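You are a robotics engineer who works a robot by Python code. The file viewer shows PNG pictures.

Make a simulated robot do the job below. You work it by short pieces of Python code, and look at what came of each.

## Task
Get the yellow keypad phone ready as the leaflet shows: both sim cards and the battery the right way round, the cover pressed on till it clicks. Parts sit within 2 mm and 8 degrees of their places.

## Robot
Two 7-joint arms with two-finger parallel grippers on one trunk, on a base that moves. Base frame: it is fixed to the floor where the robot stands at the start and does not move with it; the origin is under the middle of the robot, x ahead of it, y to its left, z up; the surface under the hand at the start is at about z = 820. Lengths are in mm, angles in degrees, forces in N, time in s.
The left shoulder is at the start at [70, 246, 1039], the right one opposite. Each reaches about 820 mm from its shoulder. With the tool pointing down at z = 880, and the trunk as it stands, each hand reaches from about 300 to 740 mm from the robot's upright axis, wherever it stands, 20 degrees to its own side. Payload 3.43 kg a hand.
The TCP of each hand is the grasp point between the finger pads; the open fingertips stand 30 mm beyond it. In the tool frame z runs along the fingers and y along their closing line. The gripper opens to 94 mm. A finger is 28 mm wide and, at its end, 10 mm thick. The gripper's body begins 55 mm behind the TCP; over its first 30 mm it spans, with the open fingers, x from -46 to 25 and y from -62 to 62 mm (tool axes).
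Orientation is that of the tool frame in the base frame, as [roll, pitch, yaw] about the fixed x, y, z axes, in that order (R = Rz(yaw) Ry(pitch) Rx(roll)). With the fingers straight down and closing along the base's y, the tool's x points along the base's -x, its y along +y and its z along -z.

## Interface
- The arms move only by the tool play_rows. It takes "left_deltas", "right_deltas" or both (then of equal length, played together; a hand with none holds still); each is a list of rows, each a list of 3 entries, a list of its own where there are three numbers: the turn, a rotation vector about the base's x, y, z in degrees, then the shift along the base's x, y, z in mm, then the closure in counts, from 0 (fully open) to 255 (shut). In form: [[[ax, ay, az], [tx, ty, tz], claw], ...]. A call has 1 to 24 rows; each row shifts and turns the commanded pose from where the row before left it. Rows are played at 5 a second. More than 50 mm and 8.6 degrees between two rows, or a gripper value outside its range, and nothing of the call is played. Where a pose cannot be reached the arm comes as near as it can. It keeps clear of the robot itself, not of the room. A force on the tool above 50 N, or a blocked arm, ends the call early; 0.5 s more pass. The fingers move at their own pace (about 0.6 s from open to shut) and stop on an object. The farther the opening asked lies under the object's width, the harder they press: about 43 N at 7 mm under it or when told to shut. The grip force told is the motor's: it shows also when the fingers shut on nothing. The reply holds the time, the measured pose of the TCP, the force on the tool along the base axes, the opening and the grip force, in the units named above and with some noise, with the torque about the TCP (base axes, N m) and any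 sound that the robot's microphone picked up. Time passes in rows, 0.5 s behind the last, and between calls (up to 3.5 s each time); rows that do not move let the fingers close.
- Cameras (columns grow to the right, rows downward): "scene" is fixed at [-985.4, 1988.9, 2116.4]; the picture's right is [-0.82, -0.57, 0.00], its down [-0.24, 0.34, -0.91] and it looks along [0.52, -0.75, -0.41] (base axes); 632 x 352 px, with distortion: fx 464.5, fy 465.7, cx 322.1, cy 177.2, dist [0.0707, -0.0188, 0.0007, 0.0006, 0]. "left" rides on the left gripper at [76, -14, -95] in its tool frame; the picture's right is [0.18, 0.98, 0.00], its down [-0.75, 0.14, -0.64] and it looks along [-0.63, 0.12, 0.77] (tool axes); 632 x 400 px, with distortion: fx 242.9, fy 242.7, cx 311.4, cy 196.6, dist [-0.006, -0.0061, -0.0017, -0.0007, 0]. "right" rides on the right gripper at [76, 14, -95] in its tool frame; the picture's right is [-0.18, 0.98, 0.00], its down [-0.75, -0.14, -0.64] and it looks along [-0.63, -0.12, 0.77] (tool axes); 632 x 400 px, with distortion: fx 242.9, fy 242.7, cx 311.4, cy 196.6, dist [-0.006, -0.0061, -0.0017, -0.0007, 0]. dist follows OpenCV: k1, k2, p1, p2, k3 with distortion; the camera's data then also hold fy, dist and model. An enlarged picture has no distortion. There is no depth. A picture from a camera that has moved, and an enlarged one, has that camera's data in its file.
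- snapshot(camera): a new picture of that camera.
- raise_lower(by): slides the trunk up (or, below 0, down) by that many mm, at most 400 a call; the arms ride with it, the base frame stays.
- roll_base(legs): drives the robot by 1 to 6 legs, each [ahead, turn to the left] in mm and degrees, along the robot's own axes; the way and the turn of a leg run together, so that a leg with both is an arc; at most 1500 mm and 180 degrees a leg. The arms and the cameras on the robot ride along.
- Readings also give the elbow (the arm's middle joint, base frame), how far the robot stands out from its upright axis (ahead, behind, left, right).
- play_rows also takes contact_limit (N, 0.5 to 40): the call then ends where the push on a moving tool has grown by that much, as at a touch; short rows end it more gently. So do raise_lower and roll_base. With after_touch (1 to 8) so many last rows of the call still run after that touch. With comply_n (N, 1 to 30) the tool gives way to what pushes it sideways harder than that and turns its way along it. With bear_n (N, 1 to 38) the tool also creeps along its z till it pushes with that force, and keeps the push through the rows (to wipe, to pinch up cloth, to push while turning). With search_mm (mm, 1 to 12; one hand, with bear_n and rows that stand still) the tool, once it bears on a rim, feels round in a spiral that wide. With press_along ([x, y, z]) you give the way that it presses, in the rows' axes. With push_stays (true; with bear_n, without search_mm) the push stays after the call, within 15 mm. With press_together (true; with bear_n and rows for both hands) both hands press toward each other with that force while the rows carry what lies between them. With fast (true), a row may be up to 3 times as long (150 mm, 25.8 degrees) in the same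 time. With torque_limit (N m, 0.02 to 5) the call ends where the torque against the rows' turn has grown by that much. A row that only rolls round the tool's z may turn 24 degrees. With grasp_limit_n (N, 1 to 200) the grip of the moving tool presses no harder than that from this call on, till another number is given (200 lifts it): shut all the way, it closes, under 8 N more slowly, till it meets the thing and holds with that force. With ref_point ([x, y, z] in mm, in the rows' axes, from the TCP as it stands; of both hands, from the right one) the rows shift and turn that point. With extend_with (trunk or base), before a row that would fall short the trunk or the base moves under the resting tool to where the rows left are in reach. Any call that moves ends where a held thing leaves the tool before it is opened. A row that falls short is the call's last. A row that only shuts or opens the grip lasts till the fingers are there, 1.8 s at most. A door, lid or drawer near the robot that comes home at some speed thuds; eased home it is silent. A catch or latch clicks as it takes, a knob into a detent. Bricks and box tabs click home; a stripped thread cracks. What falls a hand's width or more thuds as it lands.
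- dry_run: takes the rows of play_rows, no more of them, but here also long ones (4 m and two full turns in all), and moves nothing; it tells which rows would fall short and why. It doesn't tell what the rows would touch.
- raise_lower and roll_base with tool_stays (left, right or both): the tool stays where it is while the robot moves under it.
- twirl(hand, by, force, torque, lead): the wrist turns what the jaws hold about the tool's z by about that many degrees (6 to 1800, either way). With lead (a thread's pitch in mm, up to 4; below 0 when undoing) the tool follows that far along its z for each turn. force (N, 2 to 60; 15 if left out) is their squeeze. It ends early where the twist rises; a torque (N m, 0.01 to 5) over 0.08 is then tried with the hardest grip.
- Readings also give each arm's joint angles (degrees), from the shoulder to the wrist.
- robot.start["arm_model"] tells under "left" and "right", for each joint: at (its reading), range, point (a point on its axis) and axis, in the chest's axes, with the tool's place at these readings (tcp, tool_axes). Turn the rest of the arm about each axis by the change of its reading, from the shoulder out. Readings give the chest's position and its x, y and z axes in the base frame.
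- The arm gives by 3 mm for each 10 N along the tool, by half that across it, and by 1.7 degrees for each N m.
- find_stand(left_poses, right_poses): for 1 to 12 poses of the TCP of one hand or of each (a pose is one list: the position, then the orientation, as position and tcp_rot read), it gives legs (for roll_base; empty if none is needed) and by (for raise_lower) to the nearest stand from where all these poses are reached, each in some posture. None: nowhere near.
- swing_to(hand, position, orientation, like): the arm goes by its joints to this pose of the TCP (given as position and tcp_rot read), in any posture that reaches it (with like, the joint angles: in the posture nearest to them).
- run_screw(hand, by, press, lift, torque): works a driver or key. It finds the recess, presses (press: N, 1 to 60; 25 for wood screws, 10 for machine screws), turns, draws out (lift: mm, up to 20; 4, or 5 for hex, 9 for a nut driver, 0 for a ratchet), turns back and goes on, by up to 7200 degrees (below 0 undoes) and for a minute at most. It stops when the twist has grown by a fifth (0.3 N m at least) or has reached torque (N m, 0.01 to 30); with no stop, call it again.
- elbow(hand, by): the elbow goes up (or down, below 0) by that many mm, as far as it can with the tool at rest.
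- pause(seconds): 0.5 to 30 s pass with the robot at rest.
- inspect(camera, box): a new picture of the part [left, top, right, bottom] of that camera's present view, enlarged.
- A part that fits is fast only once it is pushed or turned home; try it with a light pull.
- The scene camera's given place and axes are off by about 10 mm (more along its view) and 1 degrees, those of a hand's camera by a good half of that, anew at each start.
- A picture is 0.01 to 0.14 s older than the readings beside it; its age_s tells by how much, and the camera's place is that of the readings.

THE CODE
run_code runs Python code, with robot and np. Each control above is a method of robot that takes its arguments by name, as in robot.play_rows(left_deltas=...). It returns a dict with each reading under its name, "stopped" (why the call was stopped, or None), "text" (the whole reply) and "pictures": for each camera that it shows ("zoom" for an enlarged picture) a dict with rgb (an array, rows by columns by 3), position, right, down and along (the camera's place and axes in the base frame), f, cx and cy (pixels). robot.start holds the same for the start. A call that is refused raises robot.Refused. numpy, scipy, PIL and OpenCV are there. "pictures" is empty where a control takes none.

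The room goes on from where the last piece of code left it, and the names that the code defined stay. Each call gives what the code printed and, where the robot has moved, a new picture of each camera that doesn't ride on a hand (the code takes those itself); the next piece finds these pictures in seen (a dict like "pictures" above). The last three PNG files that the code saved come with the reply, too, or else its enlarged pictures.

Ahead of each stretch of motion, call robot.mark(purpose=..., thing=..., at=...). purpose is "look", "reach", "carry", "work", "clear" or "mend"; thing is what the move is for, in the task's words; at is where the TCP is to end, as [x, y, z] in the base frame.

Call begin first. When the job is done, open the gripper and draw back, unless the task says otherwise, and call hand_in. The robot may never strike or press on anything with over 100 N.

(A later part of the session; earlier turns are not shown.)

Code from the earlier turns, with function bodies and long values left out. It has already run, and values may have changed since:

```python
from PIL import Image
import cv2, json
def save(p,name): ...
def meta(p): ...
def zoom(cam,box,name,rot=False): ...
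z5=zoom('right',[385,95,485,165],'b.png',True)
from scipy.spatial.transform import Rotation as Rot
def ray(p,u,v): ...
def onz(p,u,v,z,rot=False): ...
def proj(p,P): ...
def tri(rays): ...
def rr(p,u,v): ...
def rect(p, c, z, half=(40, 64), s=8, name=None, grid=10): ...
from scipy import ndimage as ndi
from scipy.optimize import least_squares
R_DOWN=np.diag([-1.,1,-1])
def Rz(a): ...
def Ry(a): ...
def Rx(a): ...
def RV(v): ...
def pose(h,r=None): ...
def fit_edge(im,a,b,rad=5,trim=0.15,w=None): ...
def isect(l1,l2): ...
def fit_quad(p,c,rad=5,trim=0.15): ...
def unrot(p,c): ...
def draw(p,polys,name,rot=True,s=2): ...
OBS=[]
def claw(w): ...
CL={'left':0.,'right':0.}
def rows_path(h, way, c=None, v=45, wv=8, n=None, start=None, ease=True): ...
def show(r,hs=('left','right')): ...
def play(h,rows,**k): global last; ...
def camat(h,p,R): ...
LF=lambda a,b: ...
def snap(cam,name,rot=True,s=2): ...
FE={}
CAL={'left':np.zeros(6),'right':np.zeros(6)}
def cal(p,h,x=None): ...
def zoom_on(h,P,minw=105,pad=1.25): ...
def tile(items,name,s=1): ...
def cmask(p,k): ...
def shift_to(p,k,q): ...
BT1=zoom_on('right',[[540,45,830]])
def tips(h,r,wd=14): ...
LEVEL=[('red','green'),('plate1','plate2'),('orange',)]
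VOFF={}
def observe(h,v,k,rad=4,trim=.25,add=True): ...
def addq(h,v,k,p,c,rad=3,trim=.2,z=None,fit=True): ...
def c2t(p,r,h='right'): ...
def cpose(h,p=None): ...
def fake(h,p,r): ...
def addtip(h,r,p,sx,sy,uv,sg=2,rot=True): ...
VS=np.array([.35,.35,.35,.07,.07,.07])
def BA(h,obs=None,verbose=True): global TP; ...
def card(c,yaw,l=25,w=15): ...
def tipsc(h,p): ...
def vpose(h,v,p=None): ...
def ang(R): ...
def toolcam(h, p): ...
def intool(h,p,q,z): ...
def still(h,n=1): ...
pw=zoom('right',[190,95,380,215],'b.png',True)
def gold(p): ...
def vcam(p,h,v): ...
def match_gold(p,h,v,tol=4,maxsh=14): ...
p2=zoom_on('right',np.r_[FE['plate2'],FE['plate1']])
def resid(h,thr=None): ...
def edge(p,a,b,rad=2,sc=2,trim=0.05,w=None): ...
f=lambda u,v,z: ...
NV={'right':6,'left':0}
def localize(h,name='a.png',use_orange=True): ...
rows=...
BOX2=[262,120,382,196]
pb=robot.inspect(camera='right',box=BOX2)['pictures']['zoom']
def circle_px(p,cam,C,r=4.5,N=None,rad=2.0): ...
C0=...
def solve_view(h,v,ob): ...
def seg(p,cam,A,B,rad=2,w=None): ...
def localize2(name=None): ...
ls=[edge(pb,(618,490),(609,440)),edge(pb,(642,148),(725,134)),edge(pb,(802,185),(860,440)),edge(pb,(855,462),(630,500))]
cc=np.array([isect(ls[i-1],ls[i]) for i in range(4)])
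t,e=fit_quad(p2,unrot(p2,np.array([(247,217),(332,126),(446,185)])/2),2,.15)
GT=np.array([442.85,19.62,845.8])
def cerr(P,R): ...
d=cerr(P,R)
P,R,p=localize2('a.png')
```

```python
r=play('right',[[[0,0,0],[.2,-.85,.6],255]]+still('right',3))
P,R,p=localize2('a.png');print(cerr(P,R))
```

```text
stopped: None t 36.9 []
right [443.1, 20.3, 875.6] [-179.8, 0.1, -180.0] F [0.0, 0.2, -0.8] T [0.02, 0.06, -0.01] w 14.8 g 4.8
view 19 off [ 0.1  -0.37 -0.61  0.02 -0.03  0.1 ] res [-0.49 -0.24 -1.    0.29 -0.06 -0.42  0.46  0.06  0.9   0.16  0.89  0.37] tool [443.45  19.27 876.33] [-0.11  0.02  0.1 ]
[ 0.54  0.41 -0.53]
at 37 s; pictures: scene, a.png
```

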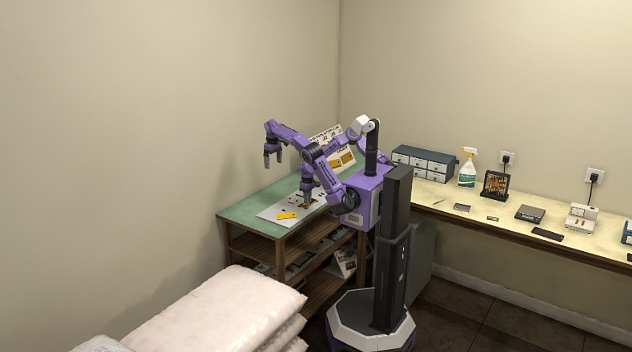

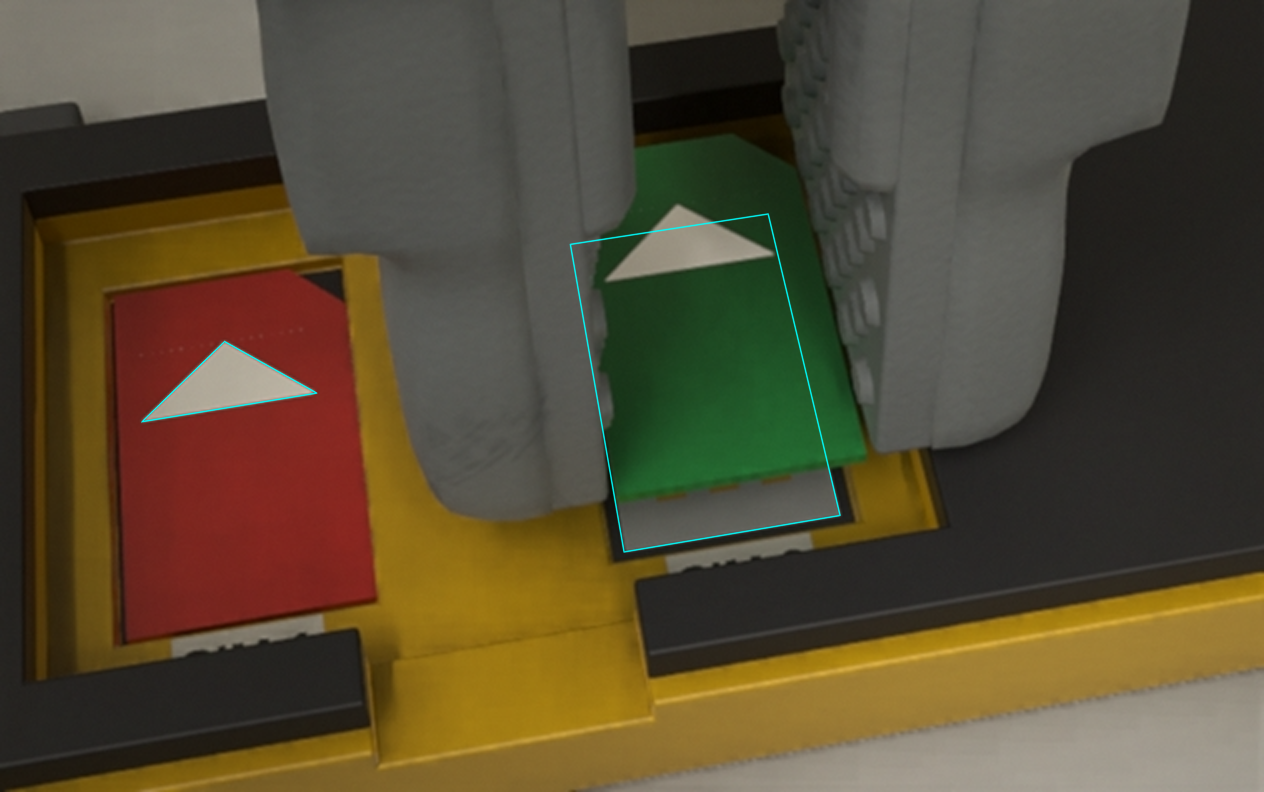

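```python
r=play('right',[[[0,0,0],[.4,.2,-.1],255]]+still('right',3))
P,R,p=localize2('a.png');print(cerr(P,R))
```

```text
stopped: None t 37.8 []
right [443.1, 20.3, 875.5] [-179.8, 0.0, -180.0] F [-0.2, 0.4, -0.7] T [-0.01, 0.0, 0.0] w 14.8 g 4.4
view 20 off [ 0.11 -0.36 -0.67  0.02 -0.03  0.1 ] res [-0.5  -0.24 -0.98  0.3  -0.07 -0.42  0.45  0.07  0.91  0.15  0.9   0.37] tool [443.42  19.28 876.29] [-0.11  0.02  0.11]
[ 0.57  0.4  -0.49]
at 38 s; pictures: scene, a.png
```

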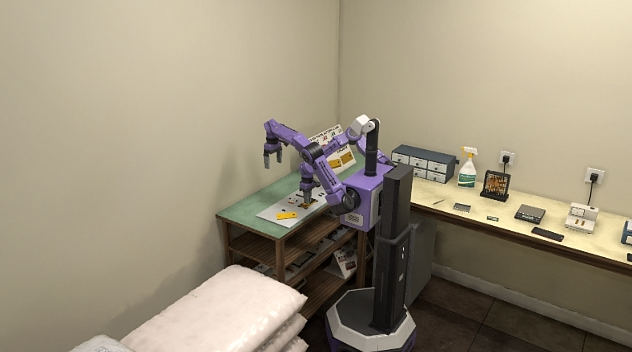

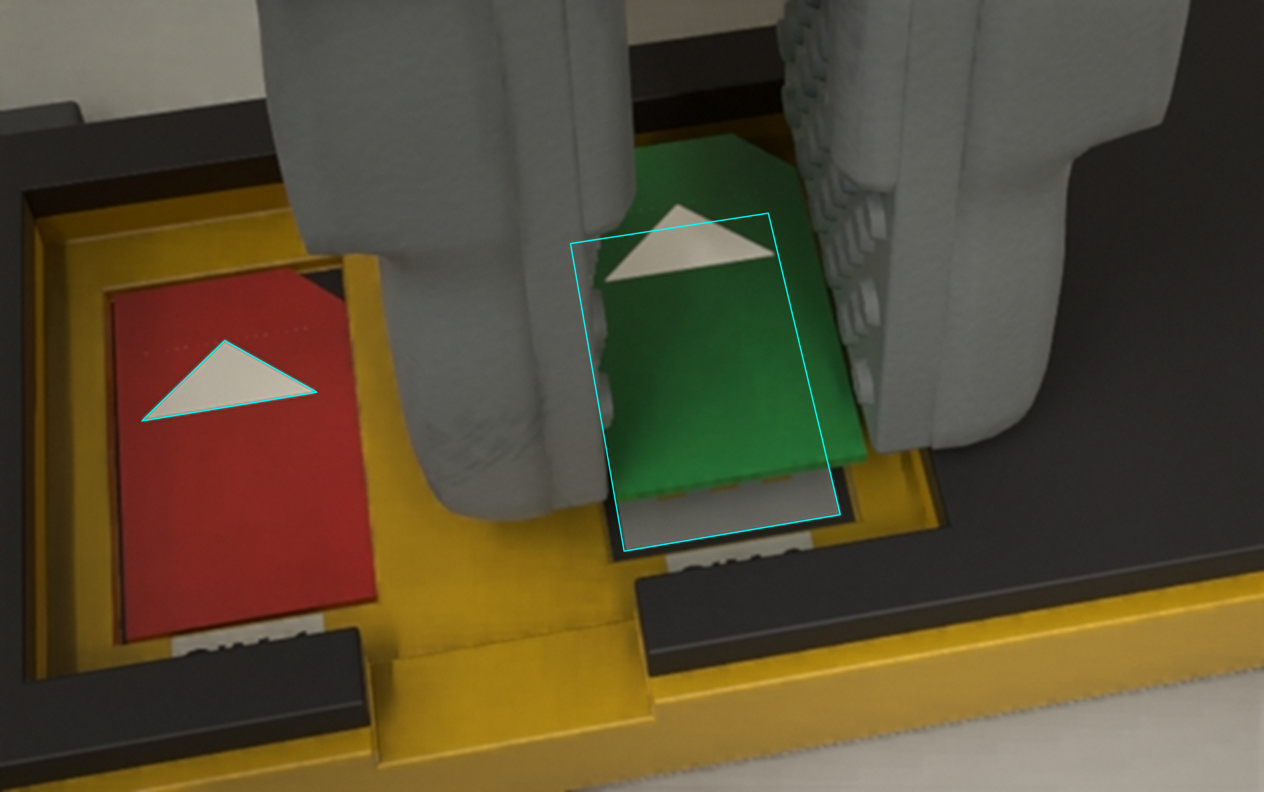

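```python
r=play('right',[[[0,0,0],[.3,.15,-.1],255]]+still('right',3))
P,R,p=localize2('a.png');print(cerr(P,R))
```

```text
stopped: None t 38.7 []
right [443.0, 18.7, 874.8] [-179.8, 0.0, -180.0] F [0.7, -1.0, -0.4] T [0.0, -0.01, 0.01] w 14.8 g 5.1
view 21 off [ 0.29  0.72 -0.05 -0.02 -0.02  0.  ] res [-0.33  0.05 -1.09  0.09 -0.14 -0.53  0.35 -0.02  0.92  0.04  0.72  0.34] tool [444.16  18.48 876.12] [-0.13  0.02  0.09]
[-0.17  1.2  -0.32]
at 39 s; pictures: scene, a.png
```

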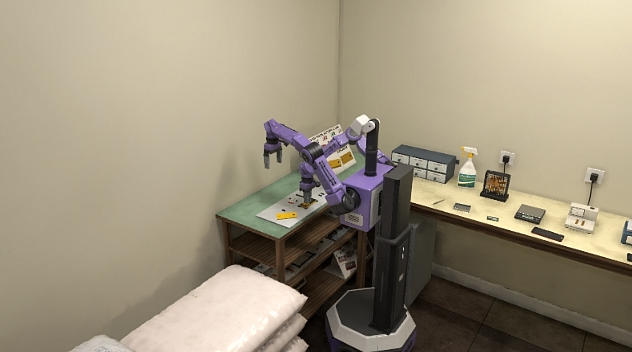

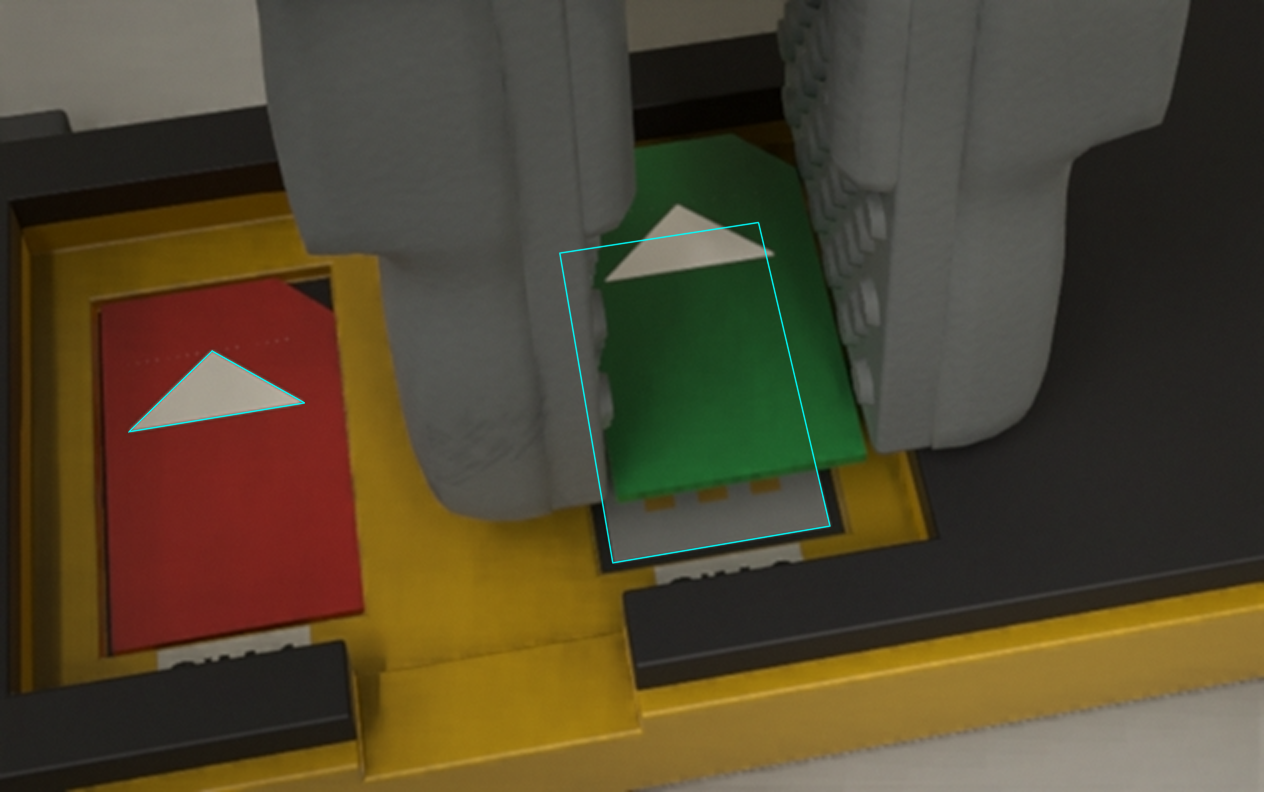

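```python
cmd=np.array([.65,.76]);bias=[np.array(b) for b in[(0.4,-1.26),(-.07,-.06),(-.49,-.82),(-.48,-1.96)]]
for i in range(3):
    b=0.6*np.mean(bias,0)+0.4*bias[-1];d=-b-cmd;cmd=cmd+d;dz=cerr(P,R)[2]*.6
    r=play('right',[[[0,0,0],[d[0],d[1],dz],255]]+still('right',3))
    P,R,p=localize2('a.png');e=cerr(P,R);print(d,e);bias.append(-e[:2]-cmd)
    if np.abs(e[:2]).max()<0.45: break
```

```text
stopped: None t 39.6 []
right [443.5, 19.3, 874.7] [-179.8, 0.1, -180.0] F [0.4, -0.3, -0.2] T [0.02, -0.02, 0.03] w 14.8 g 5.2
view 22 off [ 0.23  1.16 -0.11 -0.02 -0.02  0.01] res [-0.35  0.   -0.91  0.14 -0.19 -0.51  0.4  -0.01  0.89  0.06  0.69  0.36] tool [443.7   19.43 876.01] [-0.15  0.05  0.08]
[-0.36  0.64] [ 0.31  0.27 -0.21]
at 40 s; pictures: scene, a.png
```

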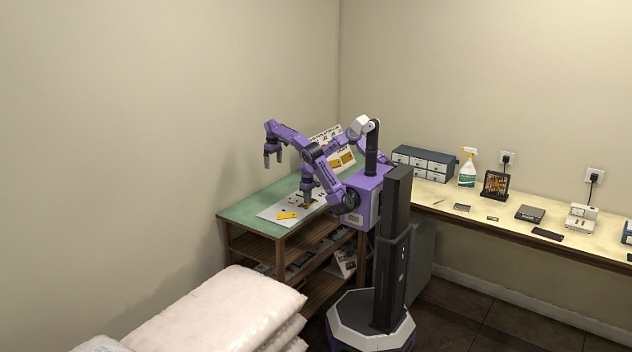

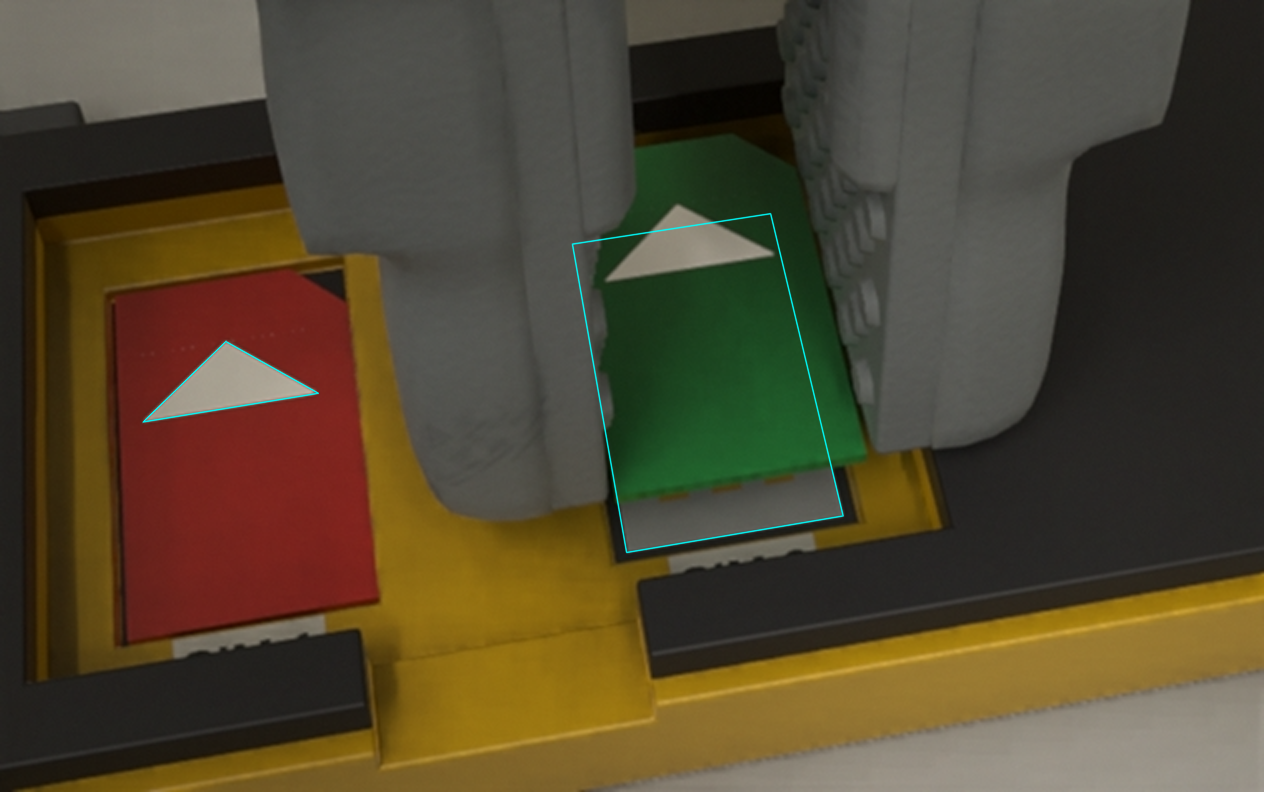

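```python
robot.mark(purpose='clear',thing='green sim card',at=[443.7,19.4,876])
cw=int(claw(22))
r=play('right',[[[0,0,0],[0,0,0],cw]]*3)
pb=robot.inspect(camera='right',box=[275,125,380,191])['pictures']['zoom']
im=cv2.resize(np.asarray(pb['rgb'])[::-1,::-1].astype(np.uint8),None,fx=2.5,fy=2.5,interpolation=cv2.INTER_CUBIC);Image.fromarray(np.clip(im*1.4,0,255).astype(np.uint8)).save('a.png')
RW=snap('right','b.png')
```

```text
stopped: None t 40.6 []
right [443.6, 19.4, 874.6] [-179.8, 0.0, -180.0] F [0.6, 0.7, -0.2] T [0.02, -0.01, 0.01] w 21.8 g 0.1
at 41 s; pictures: scene, a.png, b.png
```

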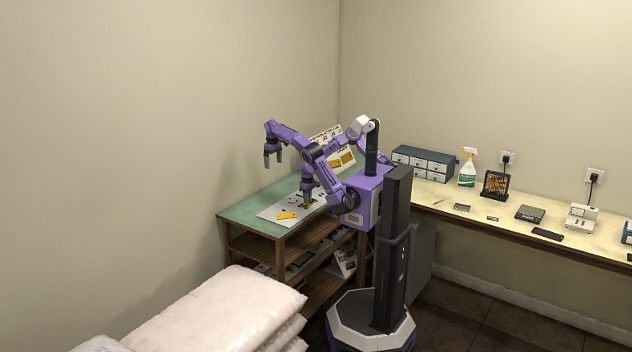

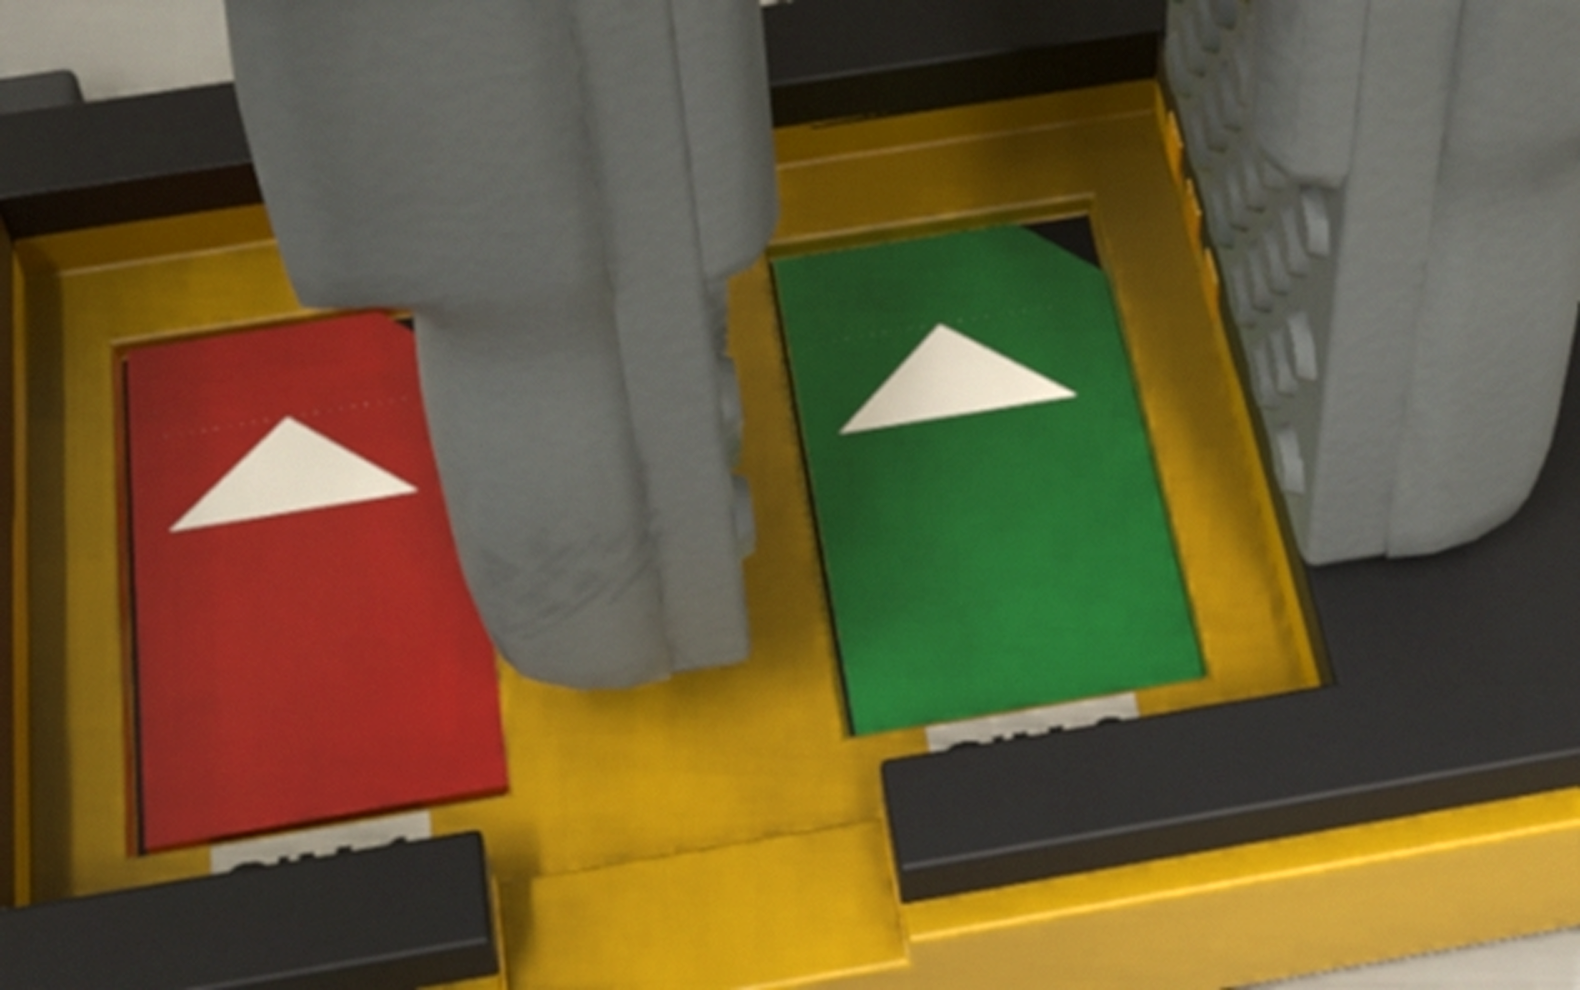

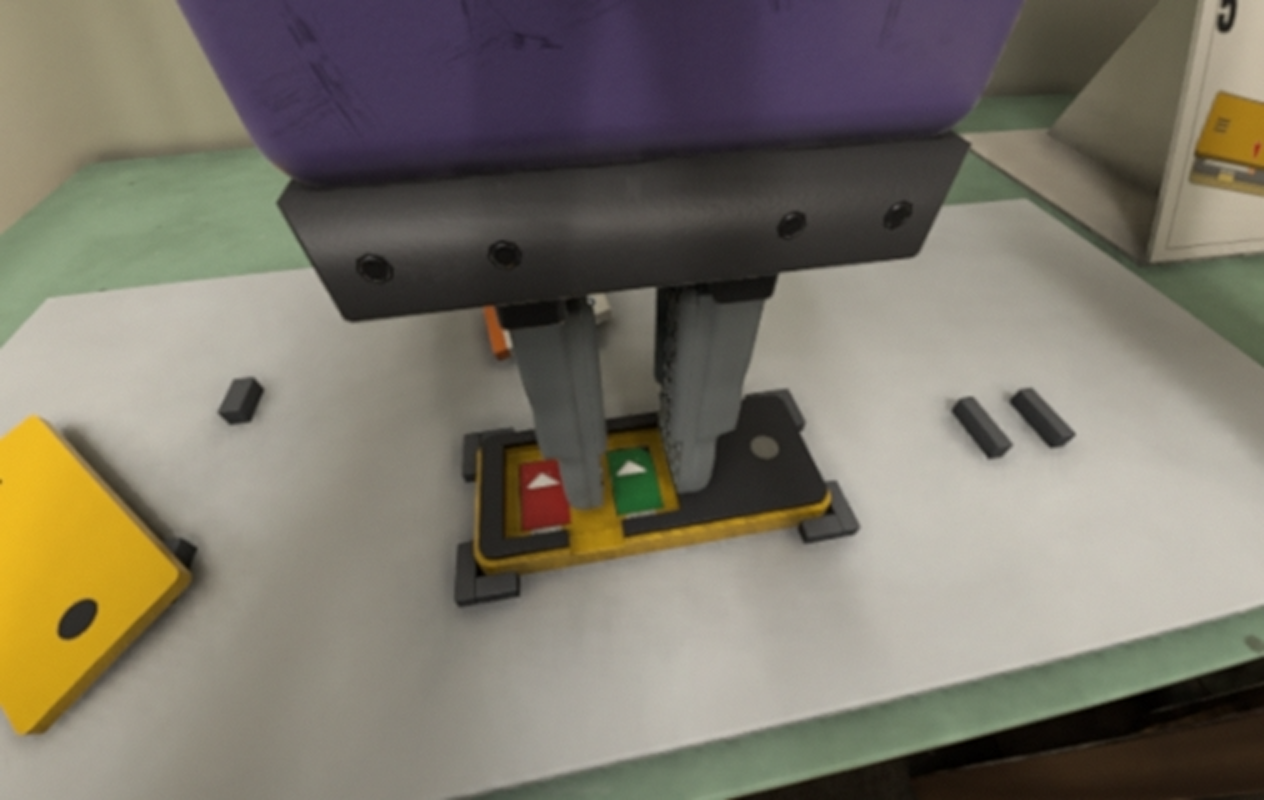

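```python
h='right';NV[h]+=1;v=NV[h];pd=zoom_on(h,FE['dot'])
ob=[(h,v,'dot',pd,circle_px(pd,cal(pd,h),FE['dot'][0])[0])];solve_view(h,v,ob)
ob.append((h,v,'redtri',pb,fit_quad(pb,proj(vcam(pb,h,v),FE['redtri']),5,.2)[0]));solve_view(h,v,ob);OBS.extend(ob)
V=vcam(pb,h,v)
t,e=fit_quad(pb,unrot(pb,np.array([(838,434),(940,323),(1078,395)])/2.5),2,.15)
T=np.array([onz(V,*q,838.55) for q in t]);FE['greentri']=T;OBS.append((h,v,'greentri',pb,t))
print('green tri',T,np.degrees(np.arctan2(*(T[2]-T[0])[[1,0]])))
def ln(p,V,a,b,z,sc,rad=1.5):
    l=edge(p,a,b,rad,sc);A,B=onz(V,*l[0],z),onz(V,*l[1],z);return A,B,round(float(np.degrees(np.arctan2(*(B-A)[[1,0]]))),2)
print('green left',ln(pb,V,(852,715),(777,275),838.55,2.5));print('green right',ln(pb,V,(1199,660),(1108,285),838.55,2.5));print('green head',ln(pb,V,(790,260),(1005,226),838.55,2.5))
print('red left',ln(pb,V,(146,835),(128,370),838.55,2.5));print('red head',ln(pb,V,(140,348),(375,312),838.55,2.5))
print('far floor line',ln(pb,V,(790,161),(1140,111),839,2.5),ln(pb,V,(790,161),(1140,111),840,2.5));print('far rim',ln(pb,V,(790,81),(1140,36),845.3,2.5))
im=rect(V,(443,35),838.55,half=(18,29),s=26);Image.fromarray(np.clip(im*1.5,0,255).astype(np.uint8)).save('a.png')
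im=rect(vcam(p2,h,6),(443,35),838.55,half=(18,29),s=26);Image.fromarray(np.clip(im*1.5,0,255).astype(np.uint8)).save('b.png')
BA('right',[o for o in OBS if o[1] in(0,1,2,3,4,5,6,7,8,14,15,16,17,18,22,23)]);resid('right')
```

```text
green tri [[445.06  25.47 838.55]
 [450.13  19.94 838.55]
 [445.09  14.34 838.55]] -89.86021094175142
green left (array([431.02,  26.97, 838.55]), array([454.11,  27.04, 838.55]), 0.19)
green right (array([430.88,  11.7 , 838.55]), array([450.74,  11.7 , 838.55]), -0.01)
green head (array([454.98,  26.16, 838.55]), array([455.02,  15.93, 838.55]), -89.79)
red left (array([430.97,  56.68, 838.55]), array([454.35,  56.78, 838.55]), 0.23)
red head (array([455.47,  56.15, 838.55]), array([455.51,  45.43, 838.55]), -89.82)
far floor line (array([460.26,  25.37, 839.  ]), array([460.25,   8.36, 839.  ]), -90.03) (array([459.52,  25.42, 840.  ]), array([459.5 ,   8.54, 840.  ]), -90.03)
far rim (array([459.93,  25.08, 845.3 ]), array([459.96,   8.58, 845.3 ]), -89.91)
cal [ -2.35  -4.06 -13.06  -0.67  -0.03   0.05] sd [0.3  0.39 0.66 0.11 0.1  0.09] tip [13.35  0.67 30.  ] rms 0.44
[[ 0.53 -0.58  0.31  0.02  0.   -0.01]
 [-0.53  0.59 -0.06 -0.04  0.03 -0.11]
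 [ 0.62 -0.51  0.63  0.03 -0.02 -0.  ]
 [ 0.35 -0.5  -0.05  0.07 -0.01  0.01]
 [-0.69  0.05 -0.71 -0.11  0.09 -0.  ]
 [-0.76  0.08  0.08  0.02 -0.08  0.07]
 [ 0.03 -0.72  0.31  0.04  0.   -0.  ]
 [ 0.54 -0.63 -0.1   0.02  0.01  0.02]
 [ 0.24 -1.21 -0.45  0.04  0.01  0.  ]
 [ 0.09  1.02  0.12 -0.03  0.   -0.01]
 [ 0.14  0.94  0.15 -0.03  0.01 -0.01]
 [-0.26  0.28 -0.2  -0.01 -0.01 -0.  ]
 [-0.74 -0.34 -0.2   0.01 -0.04  0.05]
 [ 0.13 -0.17 -0.41  0.01  0.01 -0.01]
 [ 0.05  0.76  0.17 -0.03  0.01 -0.01]
 [ 0.03  0.72  0.13 -0.02  0.   -0.01]]
dot [442.78 -25.41 844.72] yaw 0.00 [0.] [844.72]
gold [438.36  34.39 837.28] yaw -81.29 [ 5.57  6.48  5.56  6.5   5.57 23.87  5.58  6.52  5.58  6.52  5.59 37.1 ] [837.24 837.25 837.24 837.25 837.24 837.25 837.29 837.29 837.3  837.3
 837.33 837.32]
green [426.9  -82.93 832.12] yaw -83.35 [25.47 15.16 25.46 15.15] [832.16 832.08 832.06 832.18]
orange [448.67   4.52 844.81] yaw 0.04 [20.01  4.19 20.05  4.18] [844.95 844.94 844.67 844.68]
plate2 [442.69  19.44 837.33] yaw 0.07 [23.45 13.65 23.46 13.63] [837.32 837.34 837.34 837.33]
railA [ 442.75 -112.36  839.66] yaw -0.03 [23.97  5.92 23.73  5.93] [839.65 839.63 839.68 839.68]
railB [ 442.8  -138.21  839.65] yaw 0.08 [23.81  5.78 23.82  5.83] [839.63 839.64 839.67 839.66]
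red [ 476.96 -124.51  832.13] yaw 48.88 [25.5  15.12 25.42 15.07] [832.13 832.13 832.13 832.14]
red_old [ 462.49 -208.3   832.12] yaw 47.97 [25.18 15.19 25.08 15.14] [832.12 832.12 832.12 832.12]
redtri [446.68  49.59 838.56] yaw -88.29 [ 7.59  7.47 11.11] [838.75 838.55 838.38]
9 orange 4.1; 9 gold 3.8; 10 orange 3.7; 10 gold 3.8; 11 orange 3.8; 11 gold 3.8; 12 orange 3.7; 12 gold 3.8; 13 orange 3.7; 13 gold 3.8; 19 dot 3.1; 19 redtri 3.2; 19 plate2 2.9; 20 dot 3.1; 20 redtri 3.2; 20 plate2 2.9; 21 dot 3.0; 21 redtri 3.4; 21 plate2 2.9; 23 greentri 3.6;
at 41 s; pictures: a.png, b.png
```

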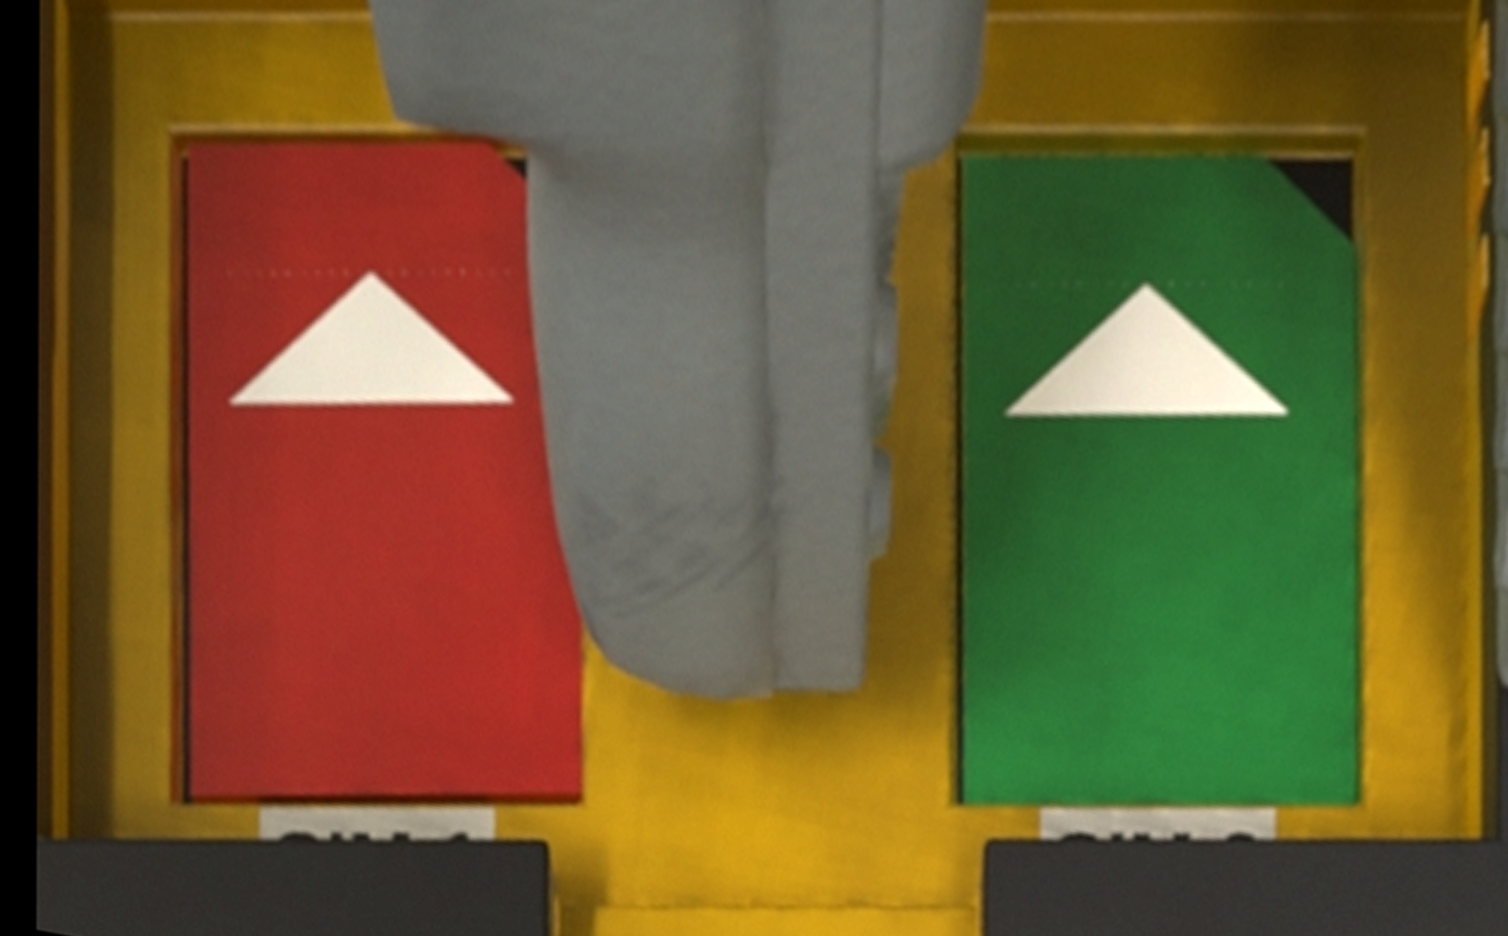

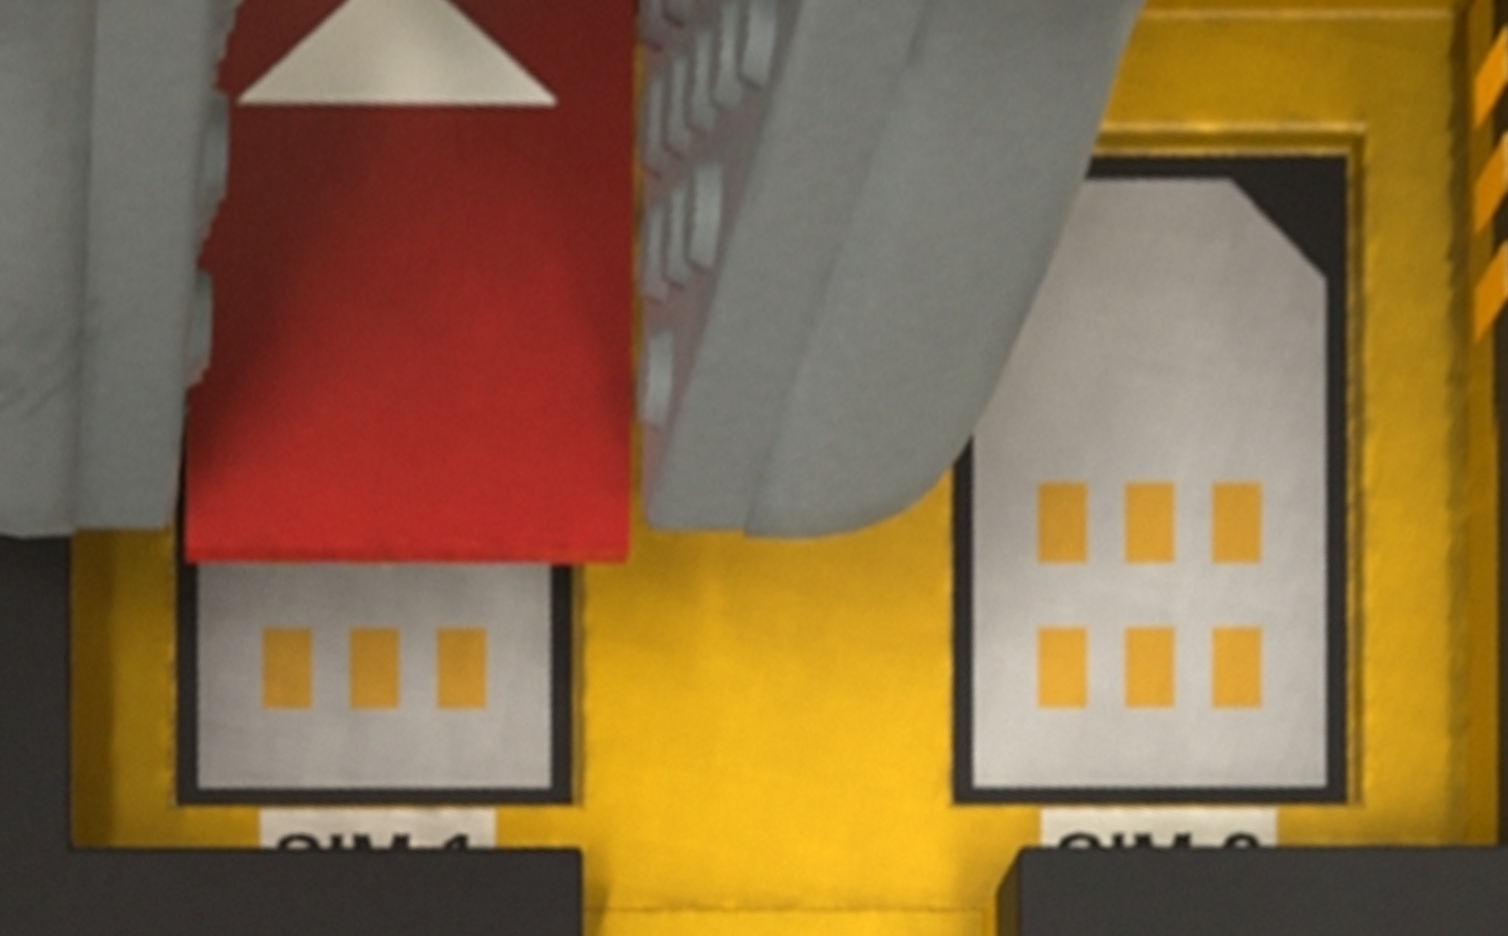

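```python
FE['greentri']=np.array([onz(vcam(pb,'right',v),*q,838.1) for q in t])
# order for tool yaw along orange->white: tail-left, head-left, head-right, tail-right
a=addq('right',0,'bat',z5,[(187,165),(349,99),(353,194),(182,260)],2,.15,z=842)
b=addq('right',1,'bat',BT1,[(248,144),(415,139),(358,233),(181,235)],2,.15)
tile([(z5,[a]),(BT1,[b])],'a.png')
def triF(h,k):
    ob=[o for o in OBS if o[2]==k];out=[tri([ray(vcam(o[3],o[0],o[1]),*o[4][i]) for o in ob if not np.isnan(o[4][i][0])]) for i in range(len(FE[k]))]
    FE[k]=np.array([o[0] for o in out]);print(k,FE[k],[o[1] for o in out],np.linalg.norm(FE[k]-np.roll(FE[k],-1,0),axis=1))
def frame(Q):
    x=Q[1]+Q[2]-Q[0]-Q[3];x/=np.linalg.norm(x);y=Q[0]+Q[1]-Q[2]-Q[3];y-=x*(x@y);y/=np.linalg.norm(y);return Q.mean(0),np.array([x,y,np.cross(x,y)]).T
def eul(R): return Rot.from_matrix(R).as_euler('xyz',degrees=True)
triF('right','bat');C,B=frame(FE['bat']);print(C,eul(B))
rl=[tri([rr(vcam(z5,'right',0),*a_),rr(vcam(BT1,'right',1),*b_)]) for a_,b_ in[((309,241),(299,267)),((335,70),(438,109)),((355,67),(457,115)),((330,239),(318,275))]];print(rl)
sb=zoom('scene',[289,192,313,208],'b.png')
```

```text
bat [[546.19  71.24 837.6 ]
 [555.17  20.37 847.15]
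 [521.74  14.94 848.2 ]
 [512.91  65.84 838.63]] [[0.09, 0.09], [0.1, 0.1], [0.05, 0.05], [0.01, 0.01]] [52.53 33.89 52.54 33.73]
[534.    43.1  842.89] [ -1.87 -10.49 -80.07]
[(array([512.4 ,  28.64, 840.15]), [0.35, 0.35]), (array([573.74,  29.96, 837.45]), [0.42, 0.42]), (array([573.41,  23.55, 837.6 ]), [0.26, 0.26]), (array([511.73,  22.47, 840.28]), [0.27, 0.27])]
at 41 s; pictures: a.png, b.png
```

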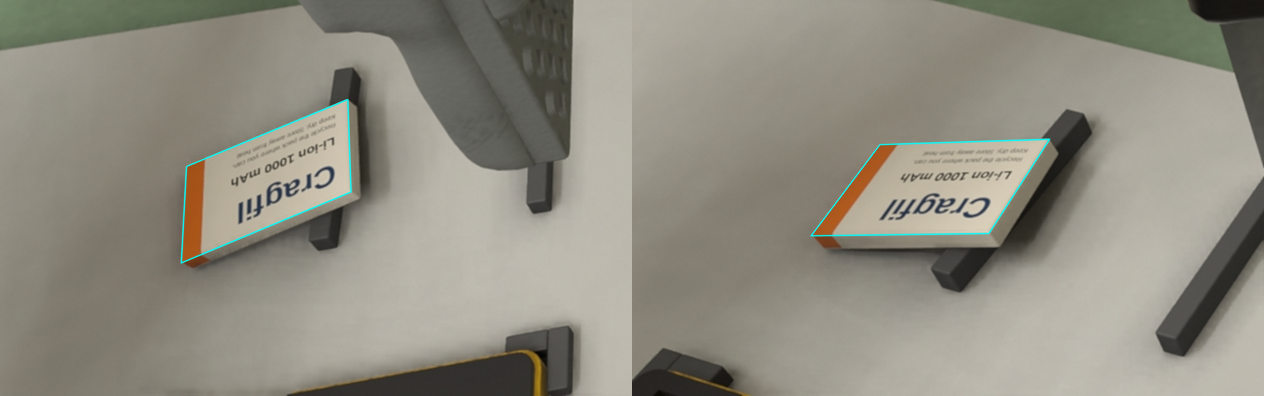

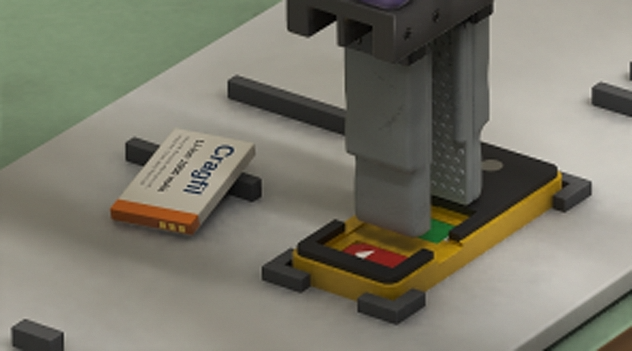

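```python
Rg=B@R_DOWN;Pg=C+B@[0,0,27.3];Pp=C+B@[0,0,39]
robot.mark(purpose='reach',thing='battery',at=Pg.tolist())
P,R=vpose('right',v)
rows=rows_path('right',[(P+[3,1,14],Rz(-4)@R_DOWN),([510,42,897],Rz(-60)@Ry(-7)@R_DOWN),(Pp,Rg)],claw(44),v=25,wv=8,start=(P,R))
for i,rw in enumerate(rows): rw[2]=int(np.interp(i,[2,7],[CL['right'],claw(44)]))
rows+=[[[0,0,0],[0,0,0],rows[-1][2]]]
print(len(rows),robot.dry_run(right_deltas=rows)['text'])
r=play('right',rows);print(Pp,cpose('right')[0],ang(cpose('right')[1]));print([l for l in r['text'].split('\n') if 'allow' in l or 'joint' in l])
NV['right']+=1;v=NV['right']
p=zoom_on('right',FE['bat'],140);tile([(p,[proj(cal(p,'right'),t) for t in tipsc('right',p)+[FE['bat']]])],'b.png',2)
```

```text
17 every row is in reach
stopped: None t 44.5 []
right [534.4, 54.2, 881.5] [-178.0, 10.2, 100.3] F [0.2, 0.5, 0.0] T [0.0, -0.02, 0.0] w 44.7 g 0.1
[534.03  50.3  881.22] [535.4   52.96 880.55] [ -1.98 -10.17 -79.68]
['left_joint angles: [150.1, 4.8, 21.5, 59.5, 23.4, -114.6, 53.7]', 'right_joint angles: [124.7, -19.1, 37.5, 59.3, -3.5, -89.4, 154.3]', "right joints allow a turn about the tool's z of: [0.0, -360.0]"]
at 45 s; pictures: scene, b.png
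```

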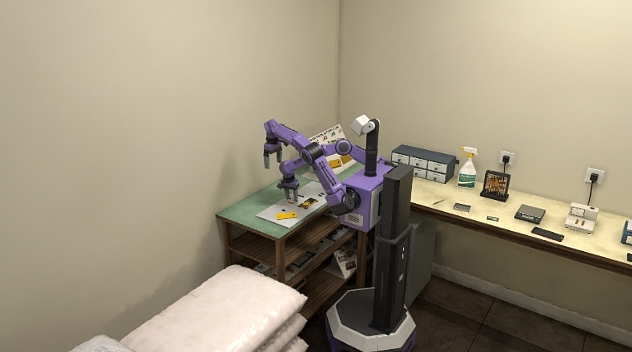

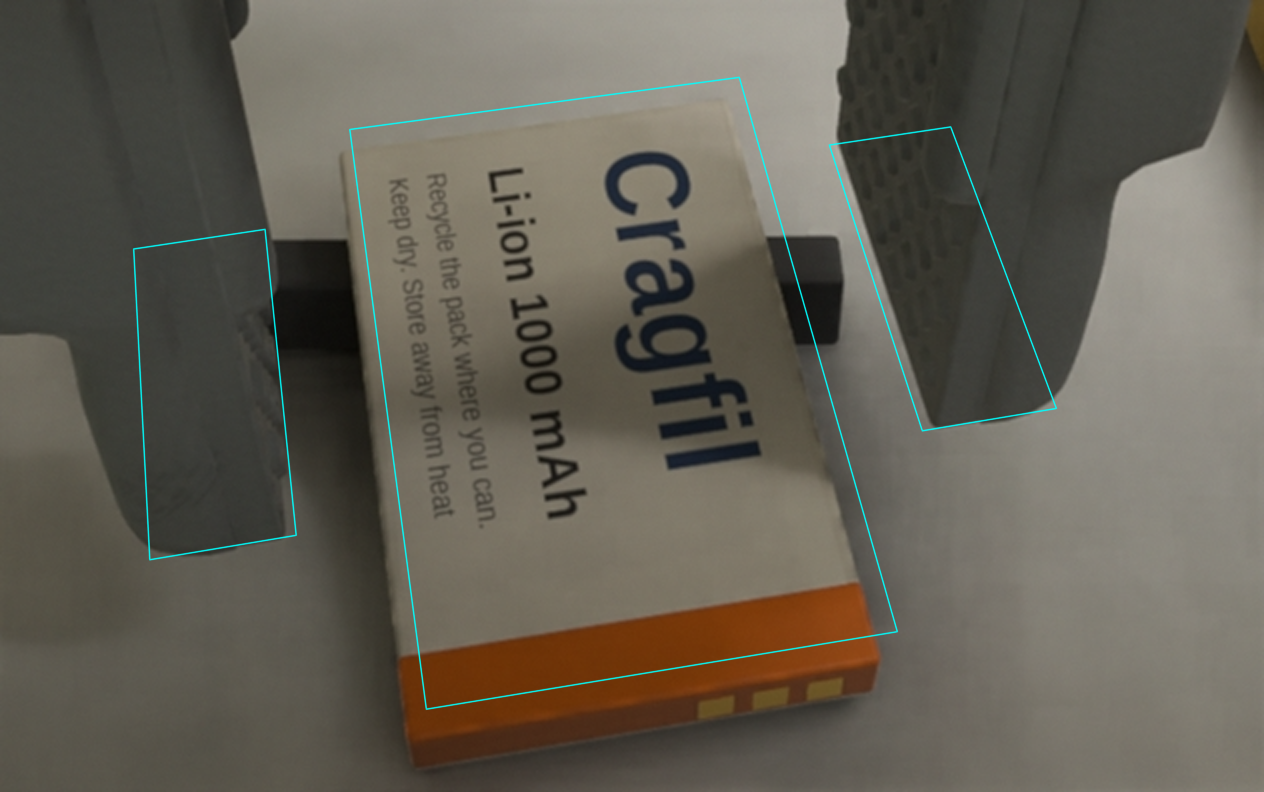

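```python
last=robot.pause(seconds=0.6);show(last,('right',));print(cpose('right')[0],ang(cpose('right')[1]))
BOX3=[240,105,400,206]
p=robot.inspect(camera='right',box=BOX3)['pictures']['zoom'];pbat=p
im=np.asarray(p['rgb']).astype(float);q=dict(p);q['rgb']=np.clip(im*1.5,0,255);tile([(q,[proj(cal(p,'right'),FE['bat'])])],'b.png',2)
```

```text
stopped: None t 45.1 []
right [534.4, 54.2, 881.1] [-178.0, 10.2, 100.4] F [0.9, 0.5, 0.1] T [-0.03, -0.03, 0.0] w 44.7 g 0.2
[535.46  52.96 880.15] [ -1.98 -10.17 -79.64]
at 45 s; pictures: scene, b.png
```

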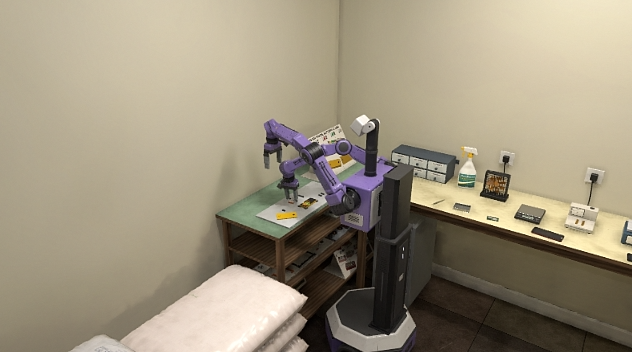

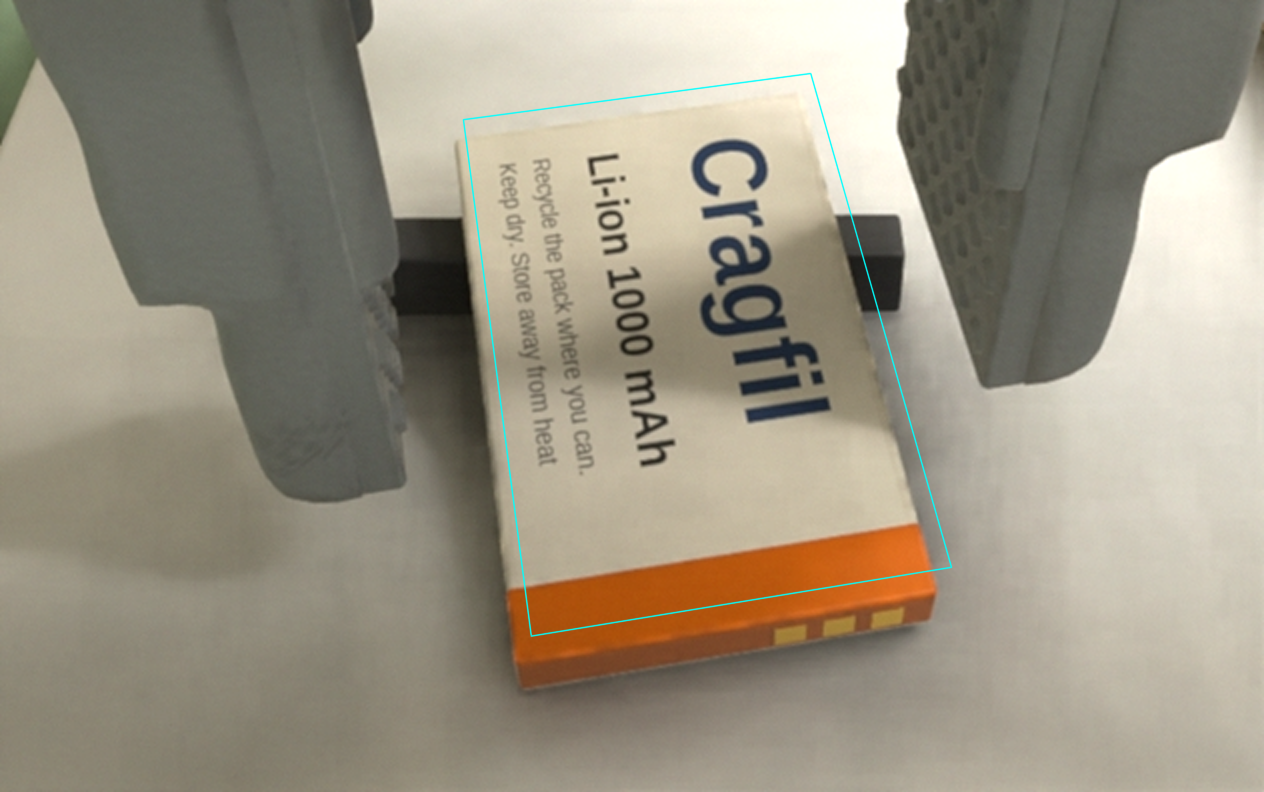

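```python
pt=robot.inspect(camera='right',box=[268,105,373,171])['pictures']['zoom'];ph_=robot.inspect(camera='right',box=[268,140,373,206])['pictures']['zoom']
def br(p,k=1.5): q=dict(p);q['rgb']=np.clip(np.asarray(p['rgb']).astype(float)*k,0,255);return q
ls=[edge(p,(517,570),(466,170),1.5),edge(p,(490,136),(780,96),1.5),edge(p,(802,110),(914,510),1.5),edge(p,(920,590),(540,659),1.5)]
c=np.array([isect(ls[i-1],ls[i]) for i in range(4)]);print([l[2] for l in ls])
Pn,Rn=cpose('right',p);tc=toolcam('right',p)
def pnp(tc,c,model,C0,B0,srot=0.4):
    f=lambda x:np.r_[(proj(tc,C0+x[:3]+model@(RV(x[3:])@B0).T)-c).ravel()/.7,x[3:]/srot]
    s=least_squares(lambda x:np.nan_to_num(f(x)),np.zeros(6));return C0+s.x[:3],RV(s.x[3:])@B0,s.fun
for L_,W_ in[(52.5,33.8),(53,34),(52.5,33.5)]:
    Ct,Bt,f_=pnp(tc,c,card([0,0,0],0,L_,W_),Rn.T@(C-Pn),Rn.T@B);print(L_,W_,Ct,eul(R_DOWN@Bt),f_,'world',Pn+Rn@Ct)
top=Ct+card([0,0,0],0,L_,W_)@Bt.T;bot=top-5.6*Bt[:,2]
tile([(br(pt),[proj(toolcam('right',pt),x) for x in(top,bot)])],'a.png',2);tile([(br(ph_),[proj(toolcam('right',ph_),x) for x in(top,)])],'b.png',2)
```

```text
[np.float64(0.26399831032557813), np.float64(0.09806971328254854), np.float64(0.29365334528621645), np.float64(0.06798494414830569)]
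52.5 33.8 [-2.46 -1.15 41.62] [ 0.13 -1.63 -0.28] [ 1.92  1.14  0.37 -1.41 -0.48 -0.7  -1.89  0.61 -0.2  -3.32 -0.39] world [534.66  42.89 839.69]
53 34 [-3.14 -1.26 42.67] [ 0.11 -1.49 -0.29] [ 1.78  1.05  0.16 -1.25 -0.22 -0.59 -1.78  0.46 -0.15 -2.97 -0.36] world [534.67  42.03 838.78]
52.5 33.5 [-2.02 -1.07 40.83] [ 0.07 -1.27 -0.31] [ 1.56  0.93 -0.14 -1.    0.17 -0.43 -1.63  0.24 -0.06 -2.44 -0.3 ] world [534.67  43.48 840.38]
at 45 s; pictures: a.png, b.png
```

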